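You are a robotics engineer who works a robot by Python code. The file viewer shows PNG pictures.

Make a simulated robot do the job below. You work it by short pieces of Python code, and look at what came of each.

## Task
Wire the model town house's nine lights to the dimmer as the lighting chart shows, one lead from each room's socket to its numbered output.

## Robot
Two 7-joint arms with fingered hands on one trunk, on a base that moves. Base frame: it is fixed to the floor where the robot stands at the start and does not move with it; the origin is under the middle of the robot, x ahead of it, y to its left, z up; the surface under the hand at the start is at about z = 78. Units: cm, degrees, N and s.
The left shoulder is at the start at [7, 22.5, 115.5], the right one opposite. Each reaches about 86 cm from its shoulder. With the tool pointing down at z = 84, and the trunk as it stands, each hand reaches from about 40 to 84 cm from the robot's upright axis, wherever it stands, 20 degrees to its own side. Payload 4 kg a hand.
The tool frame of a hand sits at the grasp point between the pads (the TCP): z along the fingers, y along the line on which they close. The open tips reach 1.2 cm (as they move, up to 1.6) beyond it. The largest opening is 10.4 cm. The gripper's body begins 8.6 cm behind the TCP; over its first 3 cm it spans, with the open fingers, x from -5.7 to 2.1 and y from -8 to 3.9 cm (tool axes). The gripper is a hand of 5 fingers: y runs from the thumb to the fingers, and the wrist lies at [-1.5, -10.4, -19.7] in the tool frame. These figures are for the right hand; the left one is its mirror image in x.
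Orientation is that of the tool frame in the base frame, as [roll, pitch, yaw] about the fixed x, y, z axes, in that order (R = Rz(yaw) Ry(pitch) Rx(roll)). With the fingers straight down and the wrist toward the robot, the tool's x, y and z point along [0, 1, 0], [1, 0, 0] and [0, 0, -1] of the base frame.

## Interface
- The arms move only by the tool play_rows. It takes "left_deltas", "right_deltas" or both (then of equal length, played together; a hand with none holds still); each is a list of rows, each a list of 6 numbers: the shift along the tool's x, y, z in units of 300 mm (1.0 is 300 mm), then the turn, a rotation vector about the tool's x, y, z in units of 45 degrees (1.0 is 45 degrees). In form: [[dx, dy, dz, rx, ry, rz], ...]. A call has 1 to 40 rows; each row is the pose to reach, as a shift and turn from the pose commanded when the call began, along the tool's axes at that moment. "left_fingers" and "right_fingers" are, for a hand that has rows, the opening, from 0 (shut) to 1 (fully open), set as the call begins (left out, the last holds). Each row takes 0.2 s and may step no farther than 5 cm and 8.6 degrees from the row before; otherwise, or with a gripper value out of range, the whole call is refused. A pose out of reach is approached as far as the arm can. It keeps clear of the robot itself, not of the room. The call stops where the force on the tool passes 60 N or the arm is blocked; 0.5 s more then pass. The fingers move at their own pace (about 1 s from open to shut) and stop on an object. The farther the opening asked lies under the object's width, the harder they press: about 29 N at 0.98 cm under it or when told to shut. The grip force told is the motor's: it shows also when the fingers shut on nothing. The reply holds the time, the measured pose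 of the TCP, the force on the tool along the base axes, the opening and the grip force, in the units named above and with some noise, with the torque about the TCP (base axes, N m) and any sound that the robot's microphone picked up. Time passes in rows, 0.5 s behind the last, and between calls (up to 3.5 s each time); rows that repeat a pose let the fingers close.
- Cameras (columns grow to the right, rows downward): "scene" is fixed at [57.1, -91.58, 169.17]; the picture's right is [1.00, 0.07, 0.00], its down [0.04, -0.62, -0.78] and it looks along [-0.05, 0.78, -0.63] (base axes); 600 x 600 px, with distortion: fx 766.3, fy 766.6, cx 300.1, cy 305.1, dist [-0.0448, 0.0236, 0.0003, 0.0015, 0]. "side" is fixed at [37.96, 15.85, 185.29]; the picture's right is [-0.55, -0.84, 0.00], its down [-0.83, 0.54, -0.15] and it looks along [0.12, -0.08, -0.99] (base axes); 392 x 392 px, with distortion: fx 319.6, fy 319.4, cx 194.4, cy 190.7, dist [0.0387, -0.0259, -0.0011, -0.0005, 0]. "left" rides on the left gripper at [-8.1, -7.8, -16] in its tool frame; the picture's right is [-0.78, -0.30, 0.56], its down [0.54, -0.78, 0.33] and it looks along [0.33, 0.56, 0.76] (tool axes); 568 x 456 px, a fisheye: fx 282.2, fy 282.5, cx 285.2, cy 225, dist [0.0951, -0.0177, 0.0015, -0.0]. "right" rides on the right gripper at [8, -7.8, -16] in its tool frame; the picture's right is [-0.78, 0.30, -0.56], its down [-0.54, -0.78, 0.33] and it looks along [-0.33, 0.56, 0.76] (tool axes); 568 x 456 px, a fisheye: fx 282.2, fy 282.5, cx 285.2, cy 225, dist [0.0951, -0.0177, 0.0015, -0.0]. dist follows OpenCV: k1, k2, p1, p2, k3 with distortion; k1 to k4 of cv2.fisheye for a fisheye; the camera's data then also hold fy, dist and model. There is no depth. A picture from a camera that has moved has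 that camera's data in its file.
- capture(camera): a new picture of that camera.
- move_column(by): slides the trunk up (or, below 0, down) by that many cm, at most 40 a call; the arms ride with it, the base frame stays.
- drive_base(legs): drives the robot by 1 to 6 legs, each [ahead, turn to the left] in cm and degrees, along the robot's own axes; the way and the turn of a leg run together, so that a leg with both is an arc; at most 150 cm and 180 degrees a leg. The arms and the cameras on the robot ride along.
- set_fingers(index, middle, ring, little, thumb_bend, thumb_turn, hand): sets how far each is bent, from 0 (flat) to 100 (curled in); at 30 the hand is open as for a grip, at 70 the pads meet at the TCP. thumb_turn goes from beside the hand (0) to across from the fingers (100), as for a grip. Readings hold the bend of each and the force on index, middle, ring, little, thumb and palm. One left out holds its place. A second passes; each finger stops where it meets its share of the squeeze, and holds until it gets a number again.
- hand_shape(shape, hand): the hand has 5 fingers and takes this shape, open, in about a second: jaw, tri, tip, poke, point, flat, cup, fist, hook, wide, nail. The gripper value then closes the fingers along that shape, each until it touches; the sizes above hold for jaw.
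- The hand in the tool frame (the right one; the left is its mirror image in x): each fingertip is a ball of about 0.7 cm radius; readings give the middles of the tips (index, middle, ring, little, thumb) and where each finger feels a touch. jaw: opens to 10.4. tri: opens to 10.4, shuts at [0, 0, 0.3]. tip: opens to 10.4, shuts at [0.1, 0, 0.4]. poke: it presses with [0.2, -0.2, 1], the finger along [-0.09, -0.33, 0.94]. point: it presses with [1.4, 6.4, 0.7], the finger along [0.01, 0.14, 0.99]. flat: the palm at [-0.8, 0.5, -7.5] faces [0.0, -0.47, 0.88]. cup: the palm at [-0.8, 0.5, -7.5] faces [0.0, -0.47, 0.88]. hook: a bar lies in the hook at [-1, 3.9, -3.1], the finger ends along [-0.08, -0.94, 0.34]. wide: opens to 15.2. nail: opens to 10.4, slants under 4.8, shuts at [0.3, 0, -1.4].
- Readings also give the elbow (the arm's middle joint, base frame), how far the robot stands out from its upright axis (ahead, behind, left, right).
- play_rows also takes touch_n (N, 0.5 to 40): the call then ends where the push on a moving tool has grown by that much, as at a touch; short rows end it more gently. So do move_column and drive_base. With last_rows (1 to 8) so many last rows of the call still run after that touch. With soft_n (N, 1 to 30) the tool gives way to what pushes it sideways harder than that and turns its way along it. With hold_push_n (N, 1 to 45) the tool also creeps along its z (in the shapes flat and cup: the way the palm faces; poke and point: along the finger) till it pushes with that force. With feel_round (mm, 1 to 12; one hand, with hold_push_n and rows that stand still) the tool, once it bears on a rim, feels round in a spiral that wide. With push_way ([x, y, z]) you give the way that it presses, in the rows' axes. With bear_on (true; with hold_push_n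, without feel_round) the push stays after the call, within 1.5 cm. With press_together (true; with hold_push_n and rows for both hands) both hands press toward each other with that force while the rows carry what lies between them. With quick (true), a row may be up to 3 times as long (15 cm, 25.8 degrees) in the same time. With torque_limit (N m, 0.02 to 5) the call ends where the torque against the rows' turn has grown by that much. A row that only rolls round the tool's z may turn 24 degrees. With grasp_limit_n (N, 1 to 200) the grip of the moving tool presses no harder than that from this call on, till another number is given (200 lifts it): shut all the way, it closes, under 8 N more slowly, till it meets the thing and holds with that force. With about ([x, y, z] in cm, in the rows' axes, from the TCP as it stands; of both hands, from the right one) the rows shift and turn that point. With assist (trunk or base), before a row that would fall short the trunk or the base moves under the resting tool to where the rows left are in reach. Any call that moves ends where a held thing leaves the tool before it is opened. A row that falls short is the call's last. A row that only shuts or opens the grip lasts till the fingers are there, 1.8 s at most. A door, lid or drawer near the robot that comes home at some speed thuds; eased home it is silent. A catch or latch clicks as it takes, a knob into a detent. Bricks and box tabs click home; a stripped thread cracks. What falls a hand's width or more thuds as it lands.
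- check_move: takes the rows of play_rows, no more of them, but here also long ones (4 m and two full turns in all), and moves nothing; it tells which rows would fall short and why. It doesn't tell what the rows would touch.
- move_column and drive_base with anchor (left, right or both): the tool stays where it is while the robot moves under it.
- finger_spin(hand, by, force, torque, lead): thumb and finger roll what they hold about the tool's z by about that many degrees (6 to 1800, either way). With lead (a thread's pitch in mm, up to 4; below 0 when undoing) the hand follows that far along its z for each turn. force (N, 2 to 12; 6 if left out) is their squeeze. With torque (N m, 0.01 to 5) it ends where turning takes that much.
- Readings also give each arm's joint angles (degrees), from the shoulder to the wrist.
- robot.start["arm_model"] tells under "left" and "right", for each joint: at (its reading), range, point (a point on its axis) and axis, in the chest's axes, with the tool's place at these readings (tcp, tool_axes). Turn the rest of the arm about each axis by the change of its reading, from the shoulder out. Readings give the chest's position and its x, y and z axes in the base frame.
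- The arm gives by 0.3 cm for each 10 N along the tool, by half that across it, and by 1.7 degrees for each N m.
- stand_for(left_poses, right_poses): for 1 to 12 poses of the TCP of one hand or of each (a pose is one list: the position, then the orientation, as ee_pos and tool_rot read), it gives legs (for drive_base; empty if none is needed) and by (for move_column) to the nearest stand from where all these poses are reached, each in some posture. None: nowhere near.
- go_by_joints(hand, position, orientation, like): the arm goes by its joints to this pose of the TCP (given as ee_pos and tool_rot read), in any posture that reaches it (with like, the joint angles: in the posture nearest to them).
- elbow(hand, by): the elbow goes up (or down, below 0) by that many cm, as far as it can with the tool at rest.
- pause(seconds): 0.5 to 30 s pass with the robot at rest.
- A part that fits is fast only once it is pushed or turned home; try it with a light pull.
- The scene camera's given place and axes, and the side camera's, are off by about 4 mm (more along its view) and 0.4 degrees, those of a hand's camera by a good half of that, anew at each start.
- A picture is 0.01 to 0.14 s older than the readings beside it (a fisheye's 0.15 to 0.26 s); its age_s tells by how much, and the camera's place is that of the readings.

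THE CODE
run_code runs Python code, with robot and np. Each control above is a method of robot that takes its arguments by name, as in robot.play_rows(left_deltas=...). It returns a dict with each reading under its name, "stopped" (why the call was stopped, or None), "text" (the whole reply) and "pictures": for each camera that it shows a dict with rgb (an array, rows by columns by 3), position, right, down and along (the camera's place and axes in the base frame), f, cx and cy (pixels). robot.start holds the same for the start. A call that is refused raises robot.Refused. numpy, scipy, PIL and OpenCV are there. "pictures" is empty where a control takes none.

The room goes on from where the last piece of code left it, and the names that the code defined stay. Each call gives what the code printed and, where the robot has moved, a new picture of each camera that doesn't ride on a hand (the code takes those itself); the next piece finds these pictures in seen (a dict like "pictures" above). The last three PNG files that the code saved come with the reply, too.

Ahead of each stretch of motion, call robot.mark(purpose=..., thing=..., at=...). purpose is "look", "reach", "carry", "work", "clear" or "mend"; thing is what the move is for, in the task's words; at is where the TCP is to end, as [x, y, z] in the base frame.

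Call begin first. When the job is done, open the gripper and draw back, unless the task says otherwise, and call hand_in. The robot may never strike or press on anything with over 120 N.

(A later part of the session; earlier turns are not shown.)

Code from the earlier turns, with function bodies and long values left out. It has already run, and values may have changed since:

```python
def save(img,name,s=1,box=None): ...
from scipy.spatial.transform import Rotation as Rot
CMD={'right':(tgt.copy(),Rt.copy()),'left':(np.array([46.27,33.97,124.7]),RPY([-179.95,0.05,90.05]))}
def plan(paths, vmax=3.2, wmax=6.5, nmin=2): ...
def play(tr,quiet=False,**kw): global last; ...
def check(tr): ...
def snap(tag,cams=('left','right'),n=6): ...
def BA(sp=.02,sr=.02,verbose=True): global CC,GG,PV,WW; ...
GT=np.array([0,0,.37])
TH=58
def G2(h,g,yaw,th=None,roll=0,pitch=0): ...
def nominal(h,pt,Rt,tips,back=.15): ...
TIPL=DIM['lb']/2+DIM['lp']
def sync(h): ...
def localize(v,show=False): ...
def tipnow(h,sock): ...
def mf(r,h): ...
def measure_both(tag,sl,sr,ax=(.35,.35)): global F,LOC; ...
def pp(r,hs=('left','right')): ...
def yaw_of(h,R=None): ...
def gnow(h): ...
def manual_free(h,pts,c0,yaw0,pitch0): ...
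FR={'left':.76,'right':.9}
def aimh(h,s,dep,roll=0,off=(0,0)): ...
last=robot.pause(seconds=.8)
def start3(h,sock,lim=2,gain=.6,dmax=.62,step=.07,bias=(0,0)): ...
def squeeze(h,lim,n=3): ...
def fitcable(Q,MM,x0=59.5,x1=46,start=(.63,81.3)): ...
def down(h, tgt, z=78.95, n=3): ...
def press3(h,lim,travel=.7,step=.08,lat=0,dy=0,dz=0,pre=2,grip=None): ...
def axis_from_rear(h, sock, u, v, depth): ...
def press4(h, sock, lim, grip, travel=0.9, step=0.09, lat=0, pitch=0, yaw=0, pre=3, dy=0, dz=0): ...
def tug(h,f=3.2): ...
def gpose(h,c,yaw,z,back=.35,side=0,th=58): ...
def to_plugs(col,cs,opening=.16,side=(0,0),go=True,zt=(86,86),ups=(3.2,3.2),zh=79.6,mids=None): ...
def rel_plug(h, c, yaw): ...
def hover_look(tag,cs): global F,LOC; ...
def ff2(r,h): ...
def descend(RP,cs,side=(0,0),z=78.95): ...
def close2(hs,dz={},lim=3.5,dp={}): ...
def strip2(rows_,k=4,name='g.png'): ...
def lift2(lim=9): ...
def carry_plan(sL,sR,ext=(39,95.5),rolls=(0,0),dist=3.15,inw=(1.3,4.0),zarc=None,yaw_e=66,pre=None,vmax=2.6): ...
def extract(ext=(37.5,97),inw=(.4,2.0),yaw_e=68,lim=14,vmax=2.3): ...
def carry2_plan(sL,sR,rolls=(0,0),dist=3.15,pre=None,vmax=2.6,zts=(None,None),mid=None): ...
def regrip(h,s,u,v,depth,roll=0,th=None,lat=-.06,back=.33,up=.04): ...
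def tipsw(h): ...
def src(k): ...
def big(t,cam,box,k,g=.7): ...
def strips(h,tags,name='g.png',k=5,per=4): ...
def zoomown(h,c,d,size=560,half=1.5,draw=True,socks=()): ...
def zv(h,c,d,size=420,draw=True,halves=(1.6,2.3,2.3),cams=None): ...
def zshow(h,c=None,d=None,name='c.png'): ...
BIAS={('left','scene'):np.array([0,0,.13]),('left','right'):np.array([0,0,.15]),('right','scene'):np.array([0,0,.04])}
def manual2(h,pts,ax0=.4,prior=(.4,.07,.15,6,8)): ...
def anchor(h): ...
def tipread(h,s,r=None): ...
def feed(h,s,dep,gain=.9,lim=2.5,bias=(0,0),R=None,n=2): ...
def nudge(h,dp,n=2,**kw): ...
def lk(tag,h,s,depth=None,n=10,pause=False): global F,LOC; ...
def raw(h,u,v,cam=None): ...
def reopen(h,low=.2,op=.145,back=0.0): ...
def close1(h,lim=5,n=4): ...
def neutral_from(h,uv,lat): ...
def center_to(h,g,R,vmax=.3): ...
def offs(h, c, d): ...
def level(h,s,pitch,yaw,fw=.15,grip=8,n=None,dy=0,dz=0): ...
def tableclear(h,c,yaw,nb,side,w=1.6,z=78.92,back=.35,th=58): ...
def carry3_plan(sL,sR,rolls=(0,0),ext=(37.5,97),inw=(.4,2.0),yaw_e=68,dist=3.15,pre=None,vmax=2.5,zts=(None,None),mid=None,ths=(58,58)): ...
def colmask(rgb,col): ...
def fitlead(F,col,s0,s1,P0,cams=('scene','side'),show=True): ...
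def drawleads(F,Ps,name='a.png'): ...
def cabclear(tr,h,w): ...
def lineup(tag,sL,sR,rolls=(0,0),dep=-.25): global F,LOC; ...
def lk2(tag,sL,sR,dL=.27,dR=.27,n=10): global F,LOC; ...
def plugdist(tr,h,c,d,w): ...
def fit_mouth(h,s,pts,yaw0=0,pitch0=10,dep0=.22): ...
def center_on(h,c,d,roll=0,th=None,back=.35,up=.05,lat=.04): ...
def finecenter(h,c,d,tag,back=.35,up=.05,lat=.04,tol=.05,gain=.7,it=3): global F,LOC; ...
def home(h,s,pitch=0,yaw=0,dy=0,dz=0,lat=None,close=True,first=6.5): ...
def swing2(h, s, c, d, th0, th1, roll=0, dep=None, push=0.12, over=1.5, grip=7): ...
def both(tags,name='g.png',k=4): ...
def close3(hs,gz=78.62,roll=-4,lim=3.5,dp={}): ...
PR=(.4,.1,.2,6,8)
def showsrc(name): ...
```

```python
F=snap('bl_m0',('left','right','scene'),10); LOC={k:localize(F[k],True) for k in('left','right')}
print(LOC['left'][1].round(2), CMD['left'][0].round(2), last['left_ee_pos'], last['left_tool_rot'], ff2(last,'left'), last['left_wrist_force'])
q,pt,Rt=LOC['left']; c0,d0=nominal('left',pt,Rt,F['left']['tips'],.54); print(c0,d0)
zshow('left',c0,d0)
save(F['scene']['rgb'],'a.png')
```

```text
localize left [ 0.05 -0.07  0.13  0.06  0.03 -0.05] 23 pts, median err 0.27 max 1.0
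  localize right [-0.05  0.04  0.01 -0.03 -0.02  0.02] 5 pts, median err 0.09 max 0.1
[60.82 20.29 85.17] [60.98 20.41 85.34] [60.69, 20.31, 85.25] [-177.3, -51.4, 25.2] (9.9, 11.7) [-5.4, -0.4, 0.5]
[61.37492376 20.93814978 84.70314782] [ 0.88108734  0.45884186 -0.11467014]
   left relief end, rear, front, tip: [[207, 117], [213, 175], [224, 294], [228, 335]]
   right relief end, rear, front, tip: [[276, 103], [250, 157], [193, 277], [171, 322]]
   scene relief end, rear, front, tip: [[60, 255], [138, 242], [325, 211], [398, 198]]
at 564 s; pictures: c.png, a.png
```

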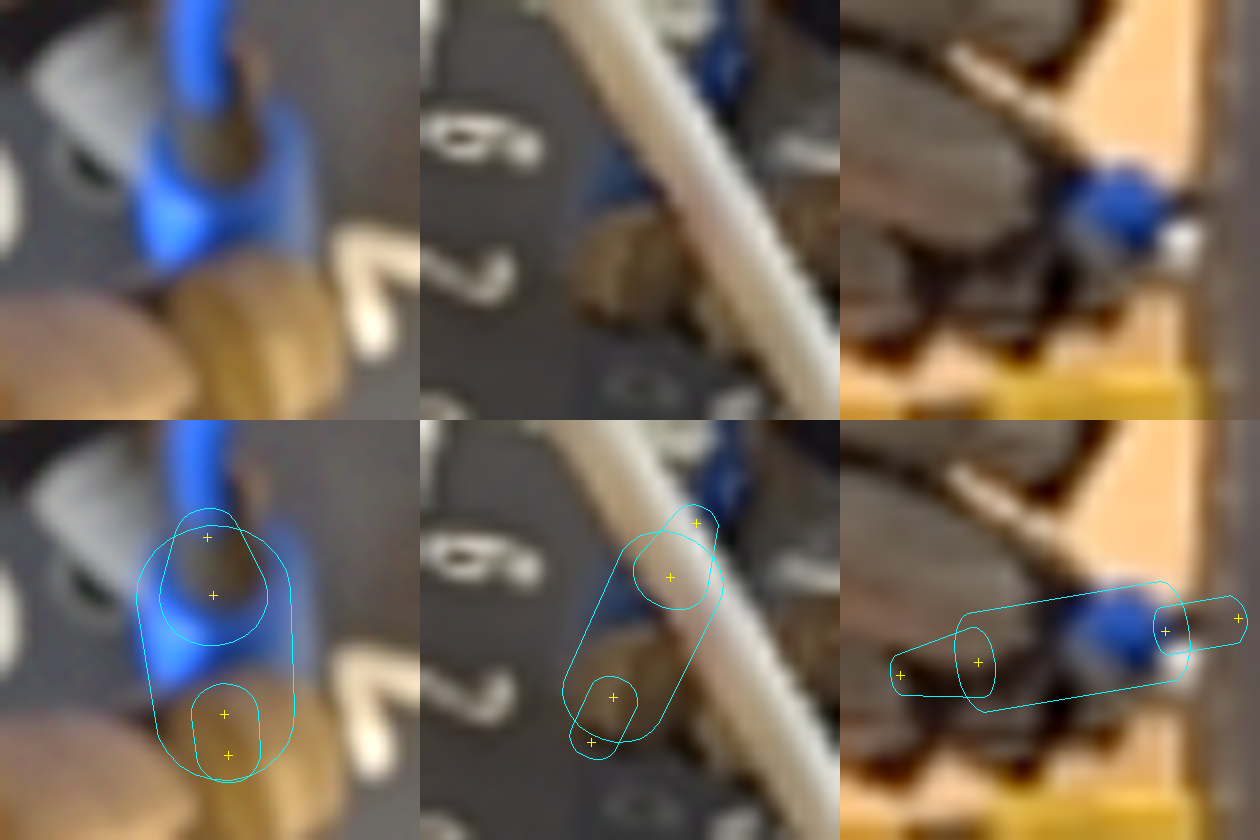

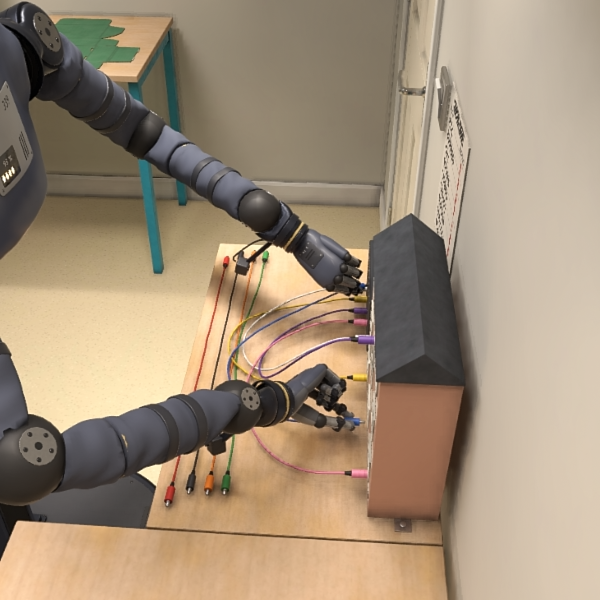

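```python
sync('left')
g=gnow('left'); print(g, yaw_of('left'))
e=WW[3]+[-3.0,0,.25]
W={'left':[(CMD['left'][0]+[-.45,-.15,.08],CMD['left'][1]),G2('left',e,0,roll=0)]}
tr=plan(W,vmax=.5,wmax=4.5,nmin=4); tr['left'].append(tr['left'][-1]); print(len(tr['left']),check(tr))
robot.mark(purpose='mend',thing='the blue lead\'s dimmer plug: back off and square up to output 3',at=list(tr['left'][-1][0]))
r=play(tr,quiet=True); pp(r,['left'])
measure_both('bl_m1',3,None); zshow('left')
```

```text
[61.07792168 20.42784486 84.94176358] 27.55176697936756
11 every row is in reach
left pos [59.88, 20.24, 85.55] w 0.59 g 4.7 ff 4.8 4.6 ang [-5, 10] tips [-0.13, 0.84, 0.39] [0.13, -1.32, 0.26] F [-0.9, 0.7, -0.7] None
  localize left [-0.01 -0.01 -0.01  0.02  0.01 -0.02] 11 pts, median err 0.19 max 1.0
  localize right [-0.05  0.02  0.03 -0.02 -0.02  0.04] 5 pts, median err 0.11 max 0.1
  inhand left ax,lat,up,yaw,pitch [ 0.13  0.04 -0.04  0.04 -0.06] sd [0.03 0.04 0.03 0.3  0.3 ]
  inhand left ax,lat,up,yaw,pitch [-0.    0.05  0.    0.55  3.68] sd [0.01 0.01 0.01 0.41 0.31]
   left ax 0.48 c [60.68 20.44 85.14] d [ 0.998 -0.007  0.062] tip [62.83 20.43 85.27]
    left tool [59.91 20.27 85.52] cmd [59.75 20.17 85.57] meas [59.91, 20.21, 85.56] tip-socket [-0.23  0.26  0.15]
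   left relief end, rear, front, tip: [[230, 112], [226, 172], [218, 297], [216, 339]]
   right relief end, rear, front, tip: [[255, 24], [240, 113], [204, 317], [190, 394]]
   scene relief end, rear, front, tip: [[25, 219], [114, 219], [328, 219], [412, 218]]
at 567 s; pictures: scene, side, a.png, c.png
```

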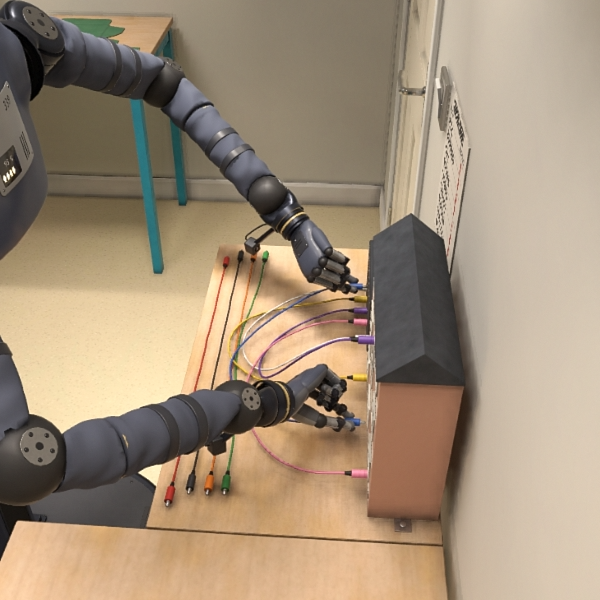

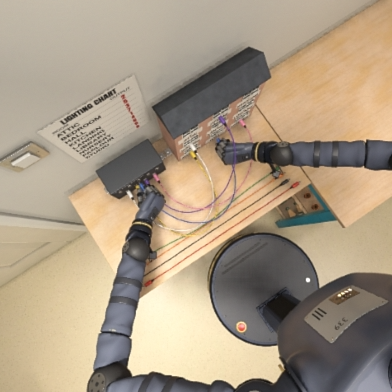

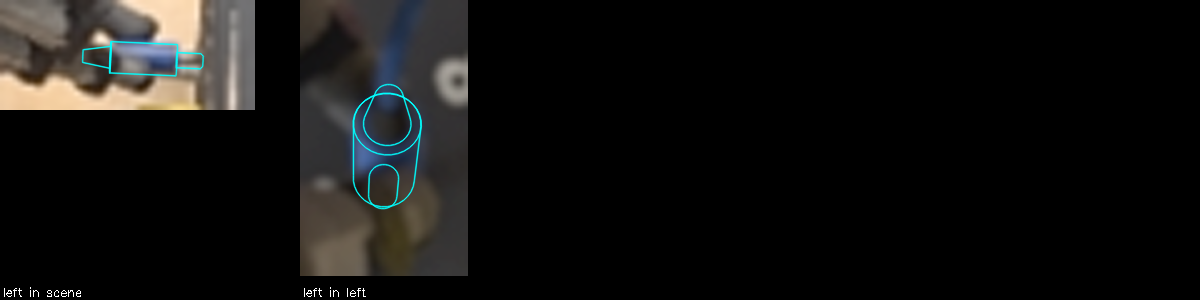

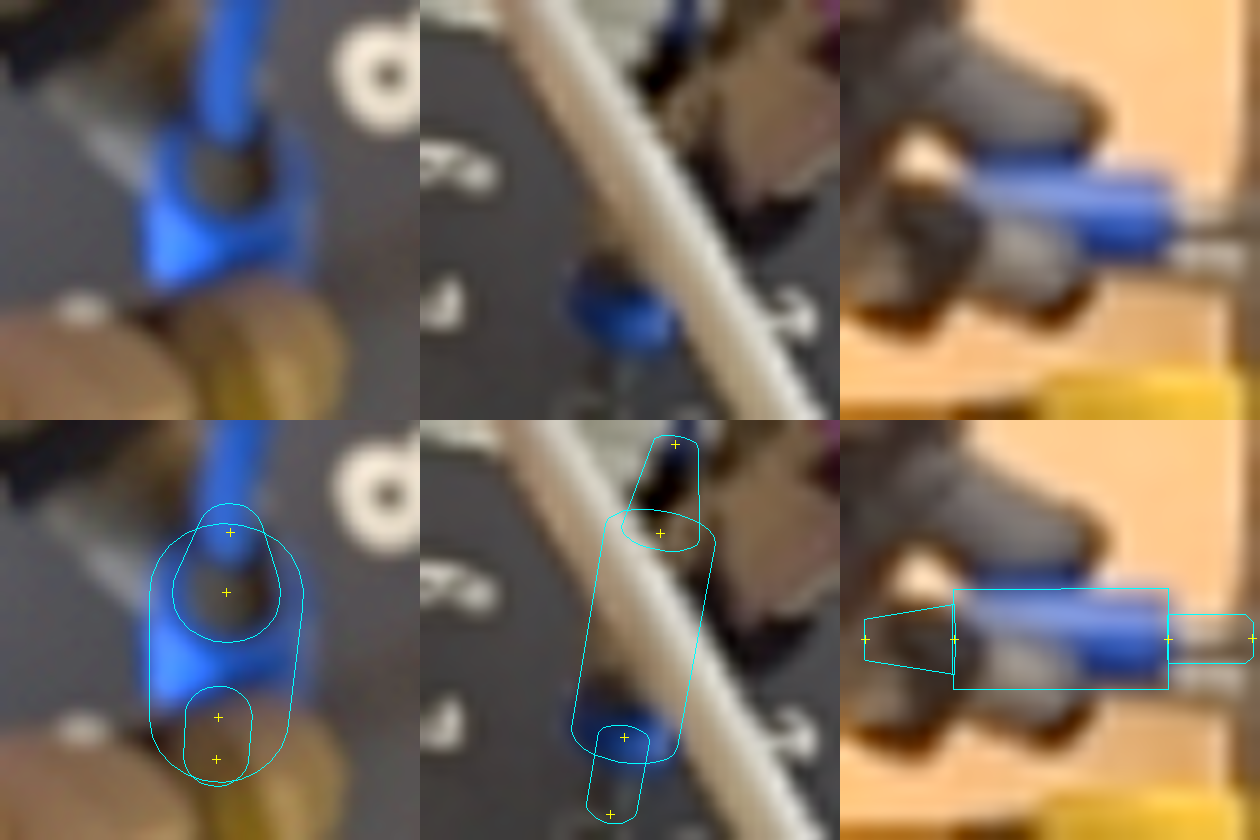

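```python
c,d=manual2('left',[('left',-1.2,227,174,4),('left',-2.2,227,122,7),('right',1.2,202,312,7),('scene',1.2,332,219,5),('scene',2.0,400,232,7)],.48,prior=PR)
print(tipnow('left',3)); zshow('left')
```

```text
left x [ 0.01  0.03 -0.09  1.09 -0.32] sd [0.04 0.04 0.03 1.72 1.19] res [ 0.4  0.4 -0.5 -0.4 -0.1  0.8 -0.7  0.5 -0.  -0.9  0.   0.3 -0.4  0.2 -0. ] 
   c [60.69 20.46 85.05] yaw,pitch [-1.  -0.4] tip [62.84 20.42 85.03]
[-0.22  0.26 -0.1 ]
   left relief end, rear, front, tip: [[205, 119], [210, 176], [221, 291], [224, 331]]
   right relief end, rear, front, tip: [[274, 38], [252, 126], [201, 327], [181, 404]]
   scene relief end, rear, front, tip: [[26, 213], [114, 218], [328, 231], [413, 236]]
at 567 s; pictures: c.png
```

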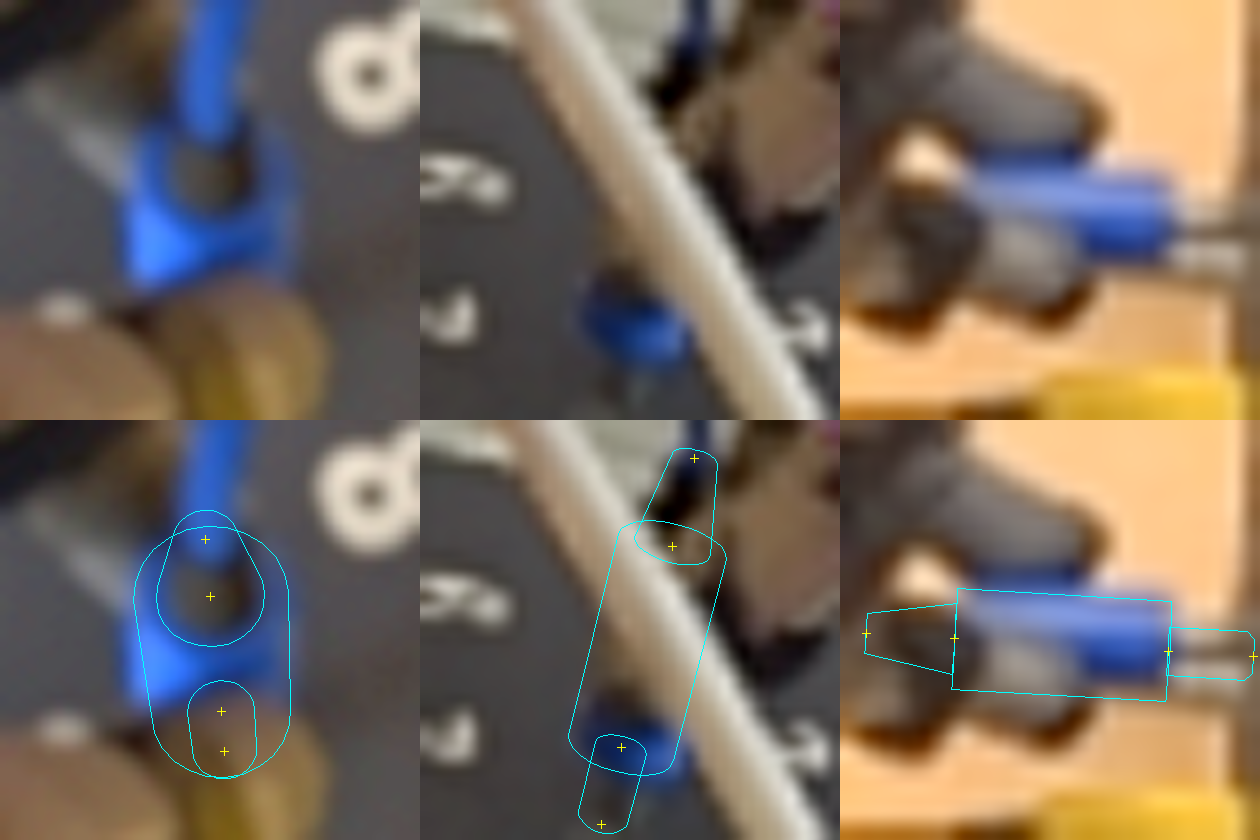

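```python
p,R=aimh('left',3,-.25,0); print(p, np.degrees(Rot.from_matrix(CMD['left'][1].T@R).as_rotvec()), CMD['left'][0])
assert np.linalg.norm(p-CMD['left'][0])<.6
robot.mark(purpose='carry',thing='the blue lead\'s plug to output 3',at=list(p))
lineup('bl_m2',3,None,(0,0))
```

```text
[59.87913982 19.96393707 85.59683773] [ 0.89337592  0.37975292 -0.49898857] [59.91341651 20.26925702 85.52357804]
left tip [-0.12  0.02  0.05] tool [60.01 19.99 85.65] cmd [59.88 19.96 85.6 ] reading [60.04, 20.03, 85.65] (4.7, 4.7)
   left relief end, rear, front, tip: [[205, 119], [210, 176], [221, 291], [224, 331]]
   right relief end, rear, front, tip: [[264, 45], [244, 127], [196, 316], [178, 387]]
   scene relief end, rear, front, tip: [[34, 222], [123, 226], [337, 235], [422, 239]]
at 568 s; pictures: scene, side, b.png
```

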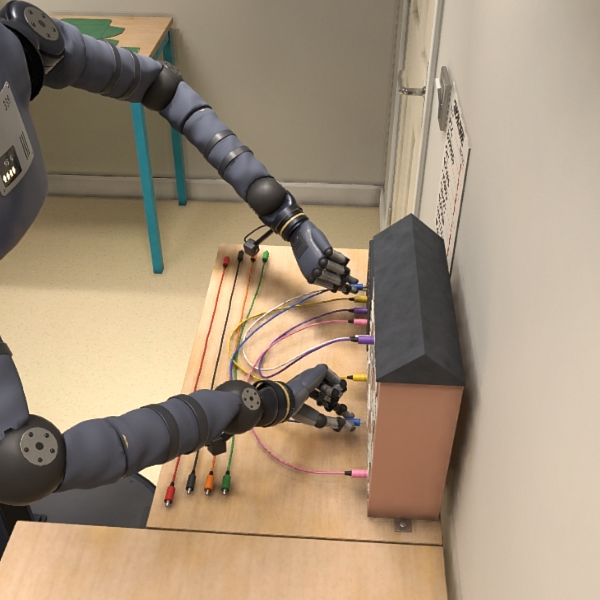

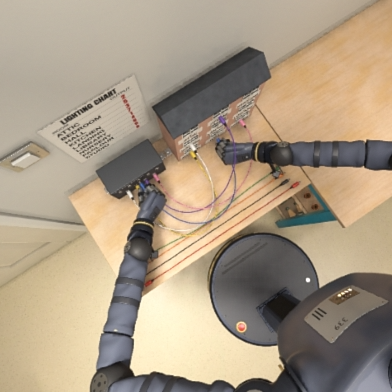

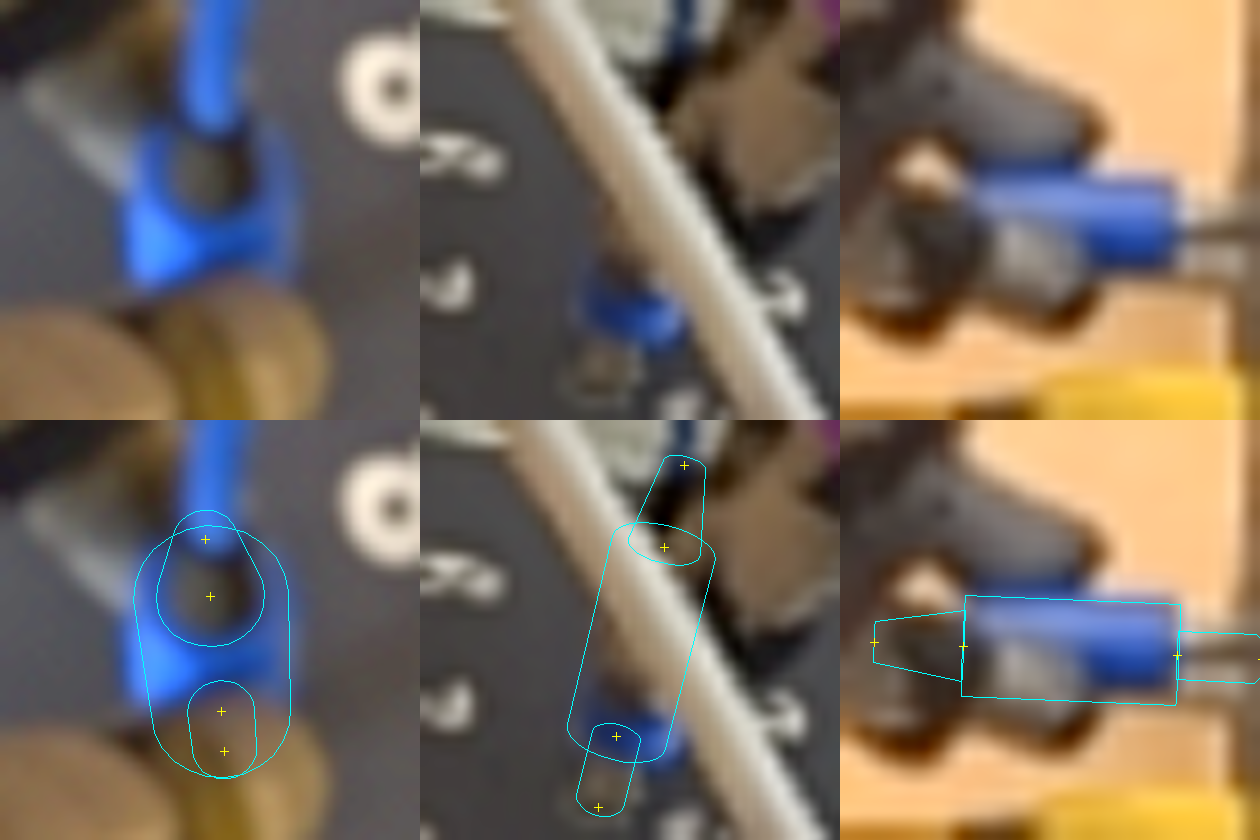

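```python
robot.mark(purpose='work',thing='start the blue plug into output 3',at=list(CMD['left'][0]+[.45,0,0]))
start3('left',3,lim=2.8,gain=.85,dmax=.56,step=.08)
lk('bl_m3','left',3,.27)
```

```text
left start: row depth 0.56 depth by reading 0.22 moved [ 0.34 -0.07  0.  ] F [-0.6, -0.8, -0.1] ff 8.4 7.9 tips [-0.17, 0.81, 0.43] [0.1, -1.13, 0.28] the force on the tool changed by as much as w
left rigid tip [ 0.24 -0.03 -0.05] tool [60.37 19.93 85.56] reading [60.38, 19.96, 85.65] cmd [60.26 19.95 85.55]
   left relief end, rear, front, tip: [[210, 117], [216, 174], [226, 289], [230, 328]]
   right relief end, rear, front, tip: [[268, 42], [247, 128], [197, 327], [178, 402]]
   scene relief end, rear, front, tip: [[36, 212], [125, 216], [339, 225], [424, 228]]
at 570 s; pictures: scene, side, c.png
```

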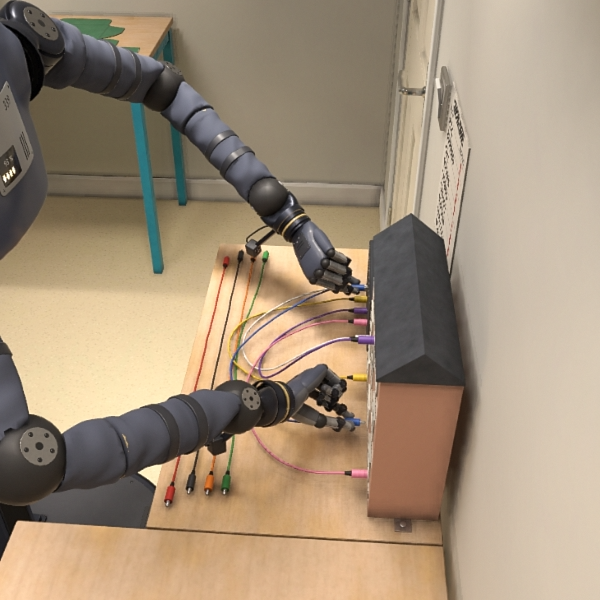

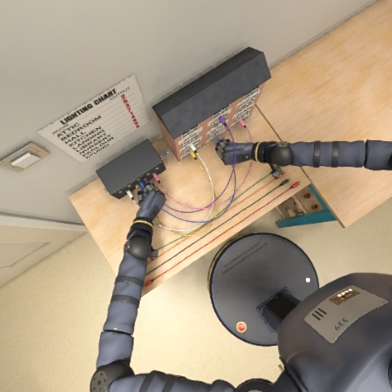

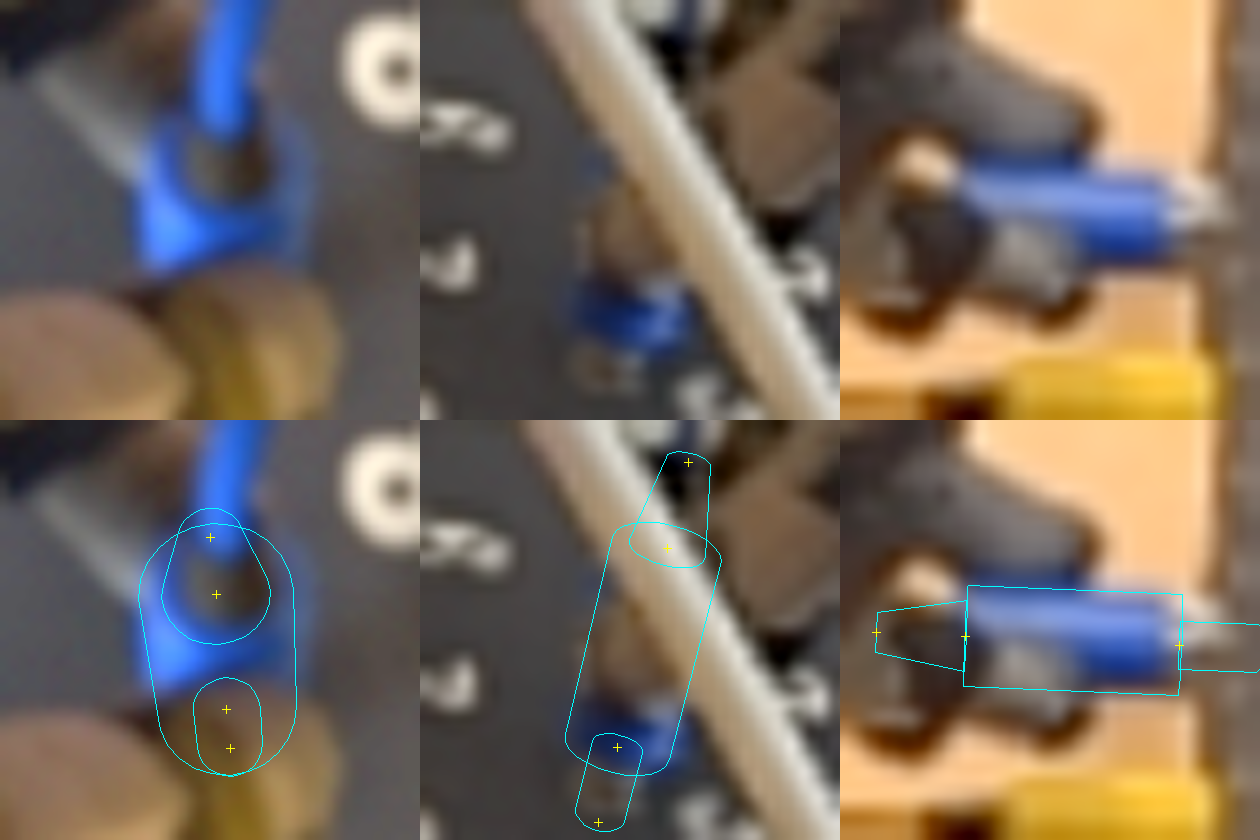

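```python
r=nudge('left',[.3,.02,0],n=3)
lk('bl_m4','left',3,.27)
```

```text
left nudge [0.3, 0.02, 0] F [-3.8, -0.29, -0.17] ff (9.7, 9.5) None []
left rigid tip [ 0.33 -0.11  0.06] tool [60.46 19.87 85.68] reading [60.58, 19.77, 85.75] cmd [60.56 19.97 85.55]
   left relief end, rear, front, tip: [[212, 115], [215, 172], [223, 288], [226, 328]]
   right relief end, rear, front, tip: [[275, 34], [254, 120], [204, 318], [185, 393]]
   scene relief end, rear, front, tip: [[36, 212], [125, 216], [339, 225], [424, 228]]
at 571 s; pictures: scene, side, c.png
```

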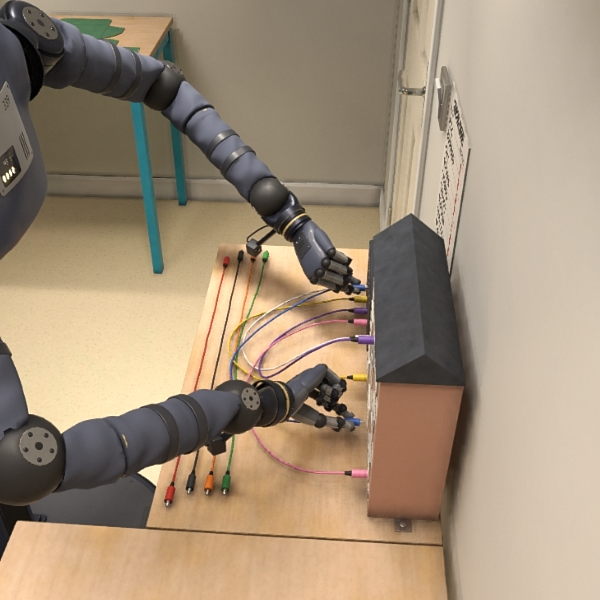

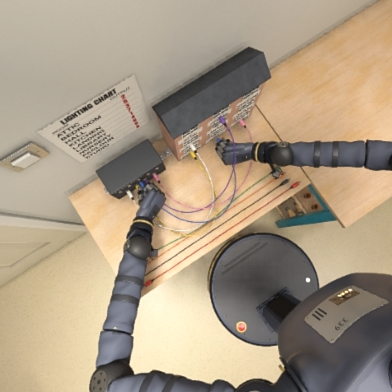

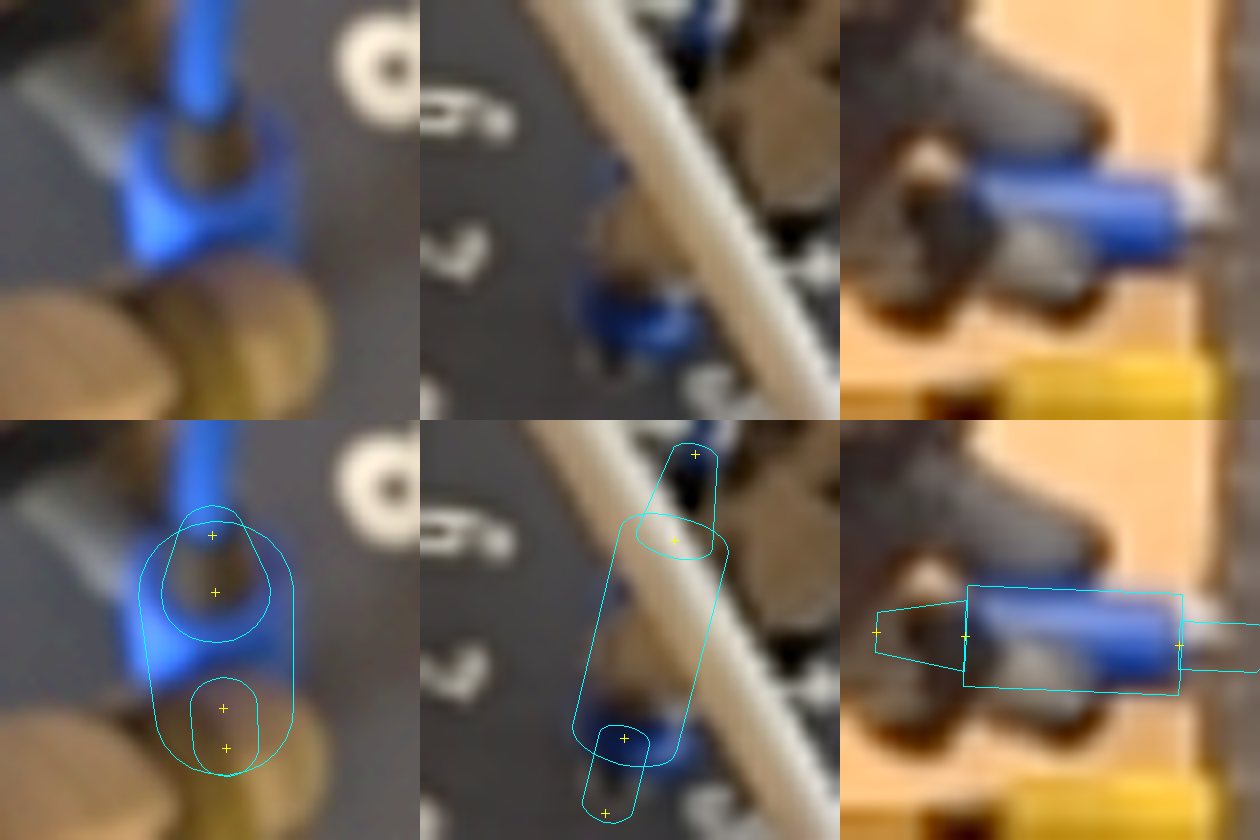

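```python
reopen('left',low=.35,back=.12)
lk('bl_m5','left',3,.27)
```

```text
left open 1.44 (0.1, 0.0)
left rigid tip [ 0.4  -0.15 -0.25] tool [60.53 19.82 85.35] reading [60.49, 19.95, 85.4] cmd [60.44 19.97 85.2 ]
   left relief end, rear, front, tip: [[204, 120], [211, 177], [224, 292], [229, 332]]
   right relief end, rear, front, tip: [[268, 30], [247, 116], [197, 315], [178, 390]]
   scene relief end, rear, front, tip: [[36, 212], [125, 216], [339, 225], [424, 228]]
at 574 s; pictures: scene, side, c.png
```

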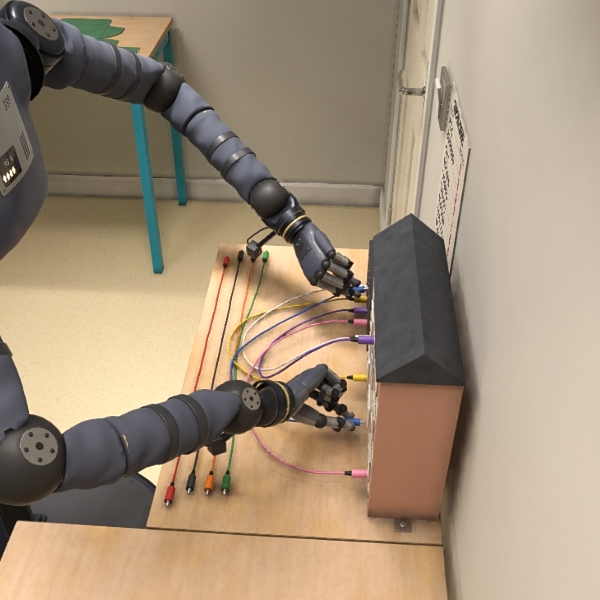

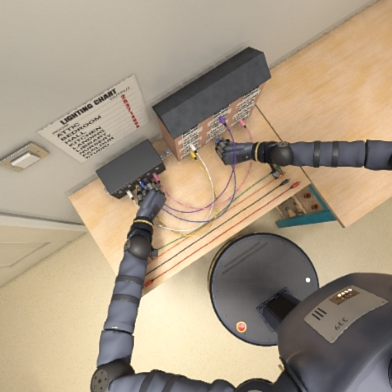

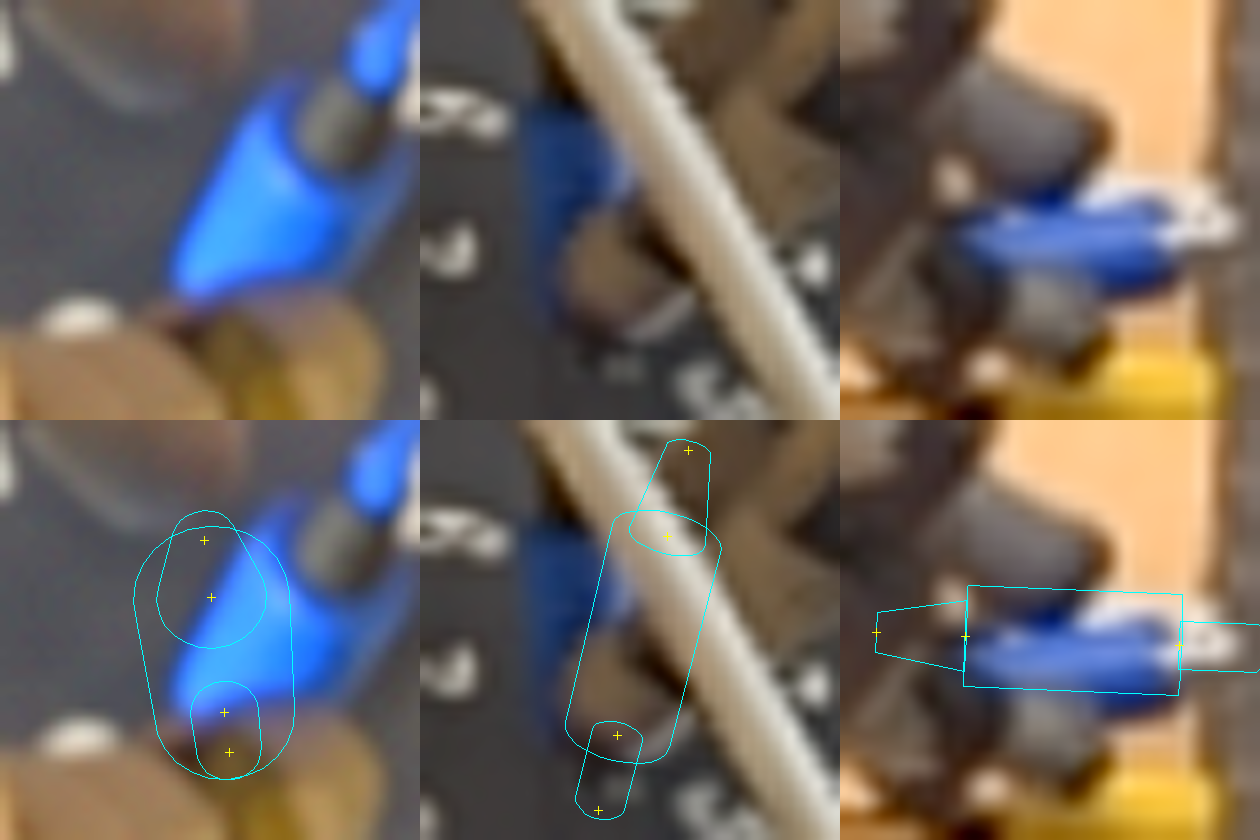

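```python
c,d=fit_mouth('left',3,[('left',-1.2,343,135,5),('left',-2.2,380,68,10),('scene',1.2,330,243,7),('scene',0,225,256,8),('right',-1.2,160,112,14)],0,18,.24)
zshow('left',c,d); offs('left',c,d)
```

```text
res [-0.2 -0.   0.3 -0.2  0.5 -1.   0.6  0.3  0.2 -0.6  0.  -0.  -0.8 -0.2 -0.4] c [61.18 20.15 84.48] yaw,pitch 0.4 17.8 depth 0.17 rear-axis [-0.03 -1.02]
   left relief end, rear, front, tip: [[292, 94], [251, 162], [165, 305], [136, 354]]
   right relief end, rear, front, tip: [[203, 35], [214, 119], [236, 311], [244, 384]]
   scene relief end, rear, front, tip: [[41, 260], [126, 241], [333, 197], [415, 179]]
   plug from G: across -0.31 (want .04) up -0.75 (want -.05) pinch behind middle 0.11
at 574 s; pictures: c.png
```

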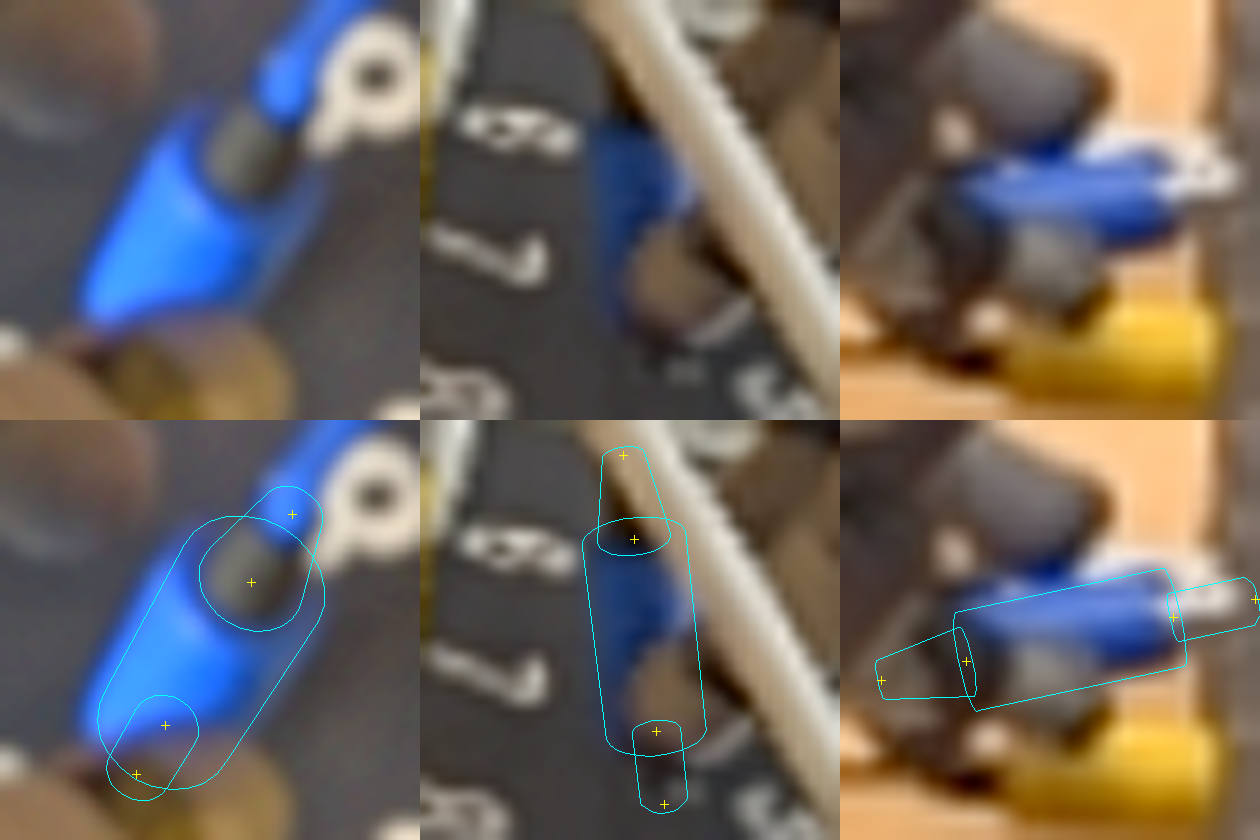

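```python
robot.mark(purpose='reach',thing='the blue plug in the mouth of output 3',at=list(c))
center_on('left',c,d,0,69)
F=snap('bl_m6',('left','right','scene'),8); LOC={k:localize(F[k]) for k in('left','right')}
finecenter('left',c,d,'bl_m7')
F=snap('bl_m8',('left','right','scene'),8); LOC={k:localize(F[k]) for k in('left','right')}
zshow('left',c,d); offs('left',c,d); print(ff2(last,'left'),last['left_wrist_force'])
```

```text
move G [-0.01  0.35 -0.74]
(0.1, 0.1)
   error along 0.15 across 0.07 up 0.10
   error along 0.09 across 0.06 up 0.08
   error along 0.05 across -0.03 up 0.03
   left relief end, rear, front, tip: [[236, 98], [227, 162], [206, 295], [199, 341]]
   right relief end, rear, front, tip: [[203, 36], [214, 119], [236, 312], [244, 385]]
   scene relief end, rear, front, tip: [[41, 260], [126, 241], [333, 197], [415, 179]]
   plug from G: across 0.00 (want .04) up -0.02 (want -.05) pinch behind middle 0.40
(0.1, 0.1) [-0.5, -0.3, -0.7]
at 577 s; pictures: scene, side, c.png
```

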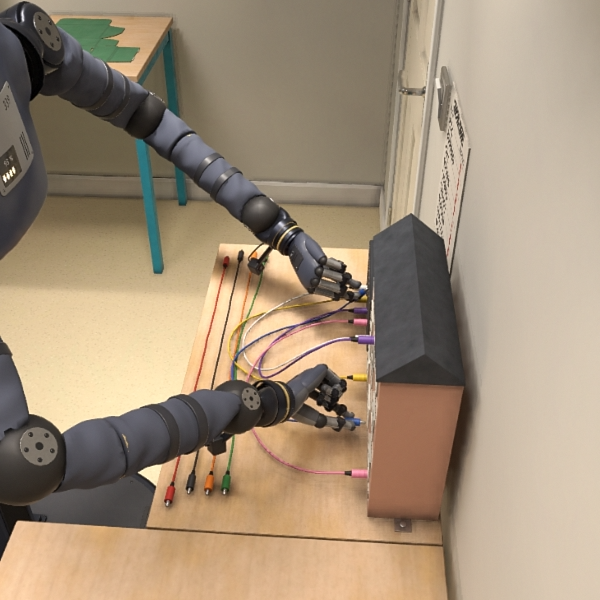

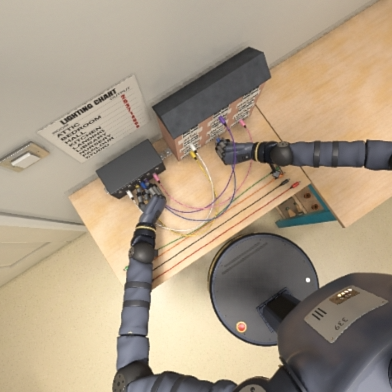

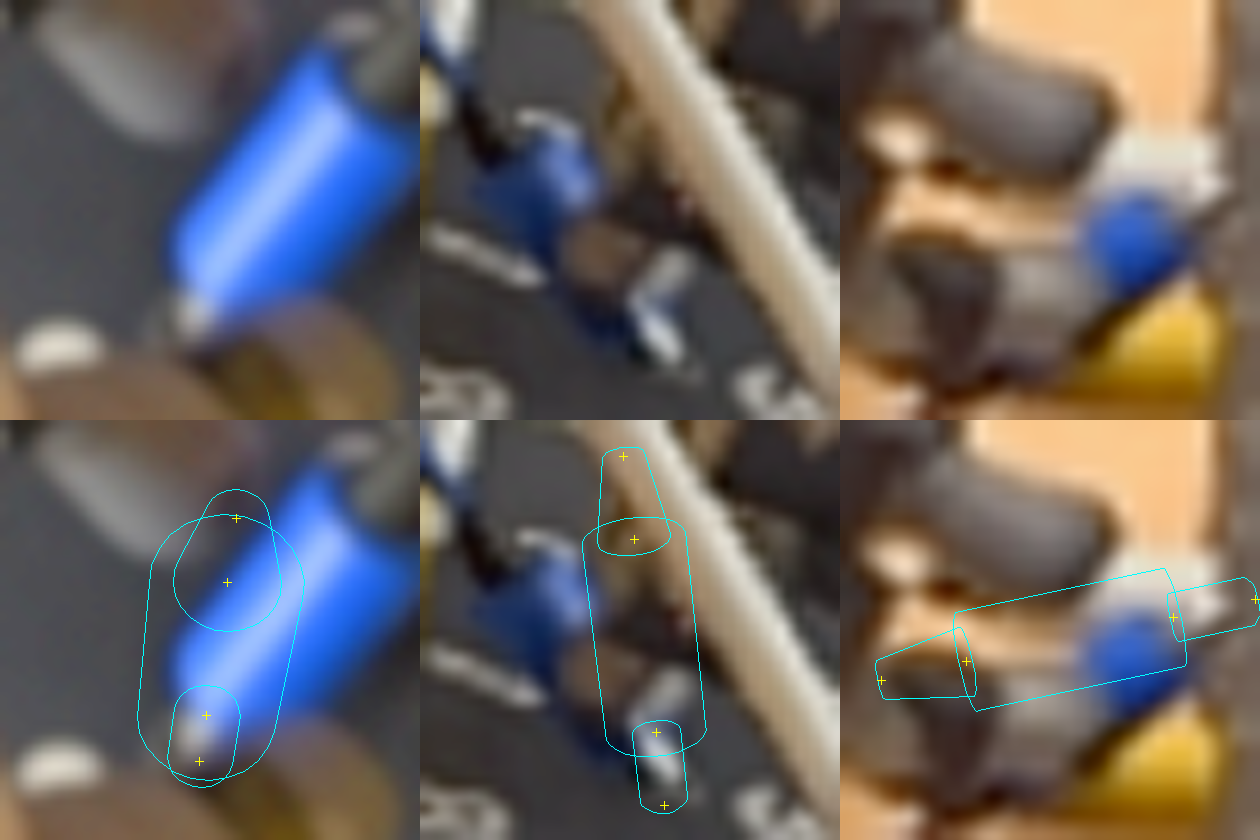

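```python
c,d=manual_free('left',[('left',-1.2,388,80,7),('left',1.2,228,275,14),('left',2.1,183,322,10),('right',2.1,258,360,8),('right',1.2,205,300,10),('right',-1.2,100,172,8),('right',-2.2,45,118,10),('scene',1.2,318,230,12)],WW[3]+[-1.6,0,-1.3],0,40)
print((c+d*TIPL-WW[3]).round(2))
zshow('left',c,d); offs('left',c,d)
save(F['left']['rgb'],'a.png'); save(F['right']['rgb'],'b.png')
```

```text
res [-1.2 -0.2  0.2 -0.4 -0.3  1.2  0.   0.6  0.8  1.1 -1.8 -1.  -1.5 -1.7  1.1 -0.6  0.  -0.3 -0.1  0.6  0.3] c [61.5  19.85 83.72] yaw,pitch 12.2 46.3 tip [62.96 20.16 85.27]
[-0.1  -0.01  0.14]
   left relief end, rear, front, tip: [[347, 55], [279, 143], [130, 333], [76, 401]]
   right relief end, rear, front, tip: [[104, 89], [159, 152], [287, 299], [335, 355]]
   scene relief end, rear, front, tip: [[83, 348], [146, 293], [299, 158], [359, 104]]
   plug from G: across 0.30 (want .04) up -0.95 (want -.05) pinch behind middle -0.04
at 577 s; pictures: c.png, a.png, b.png
```

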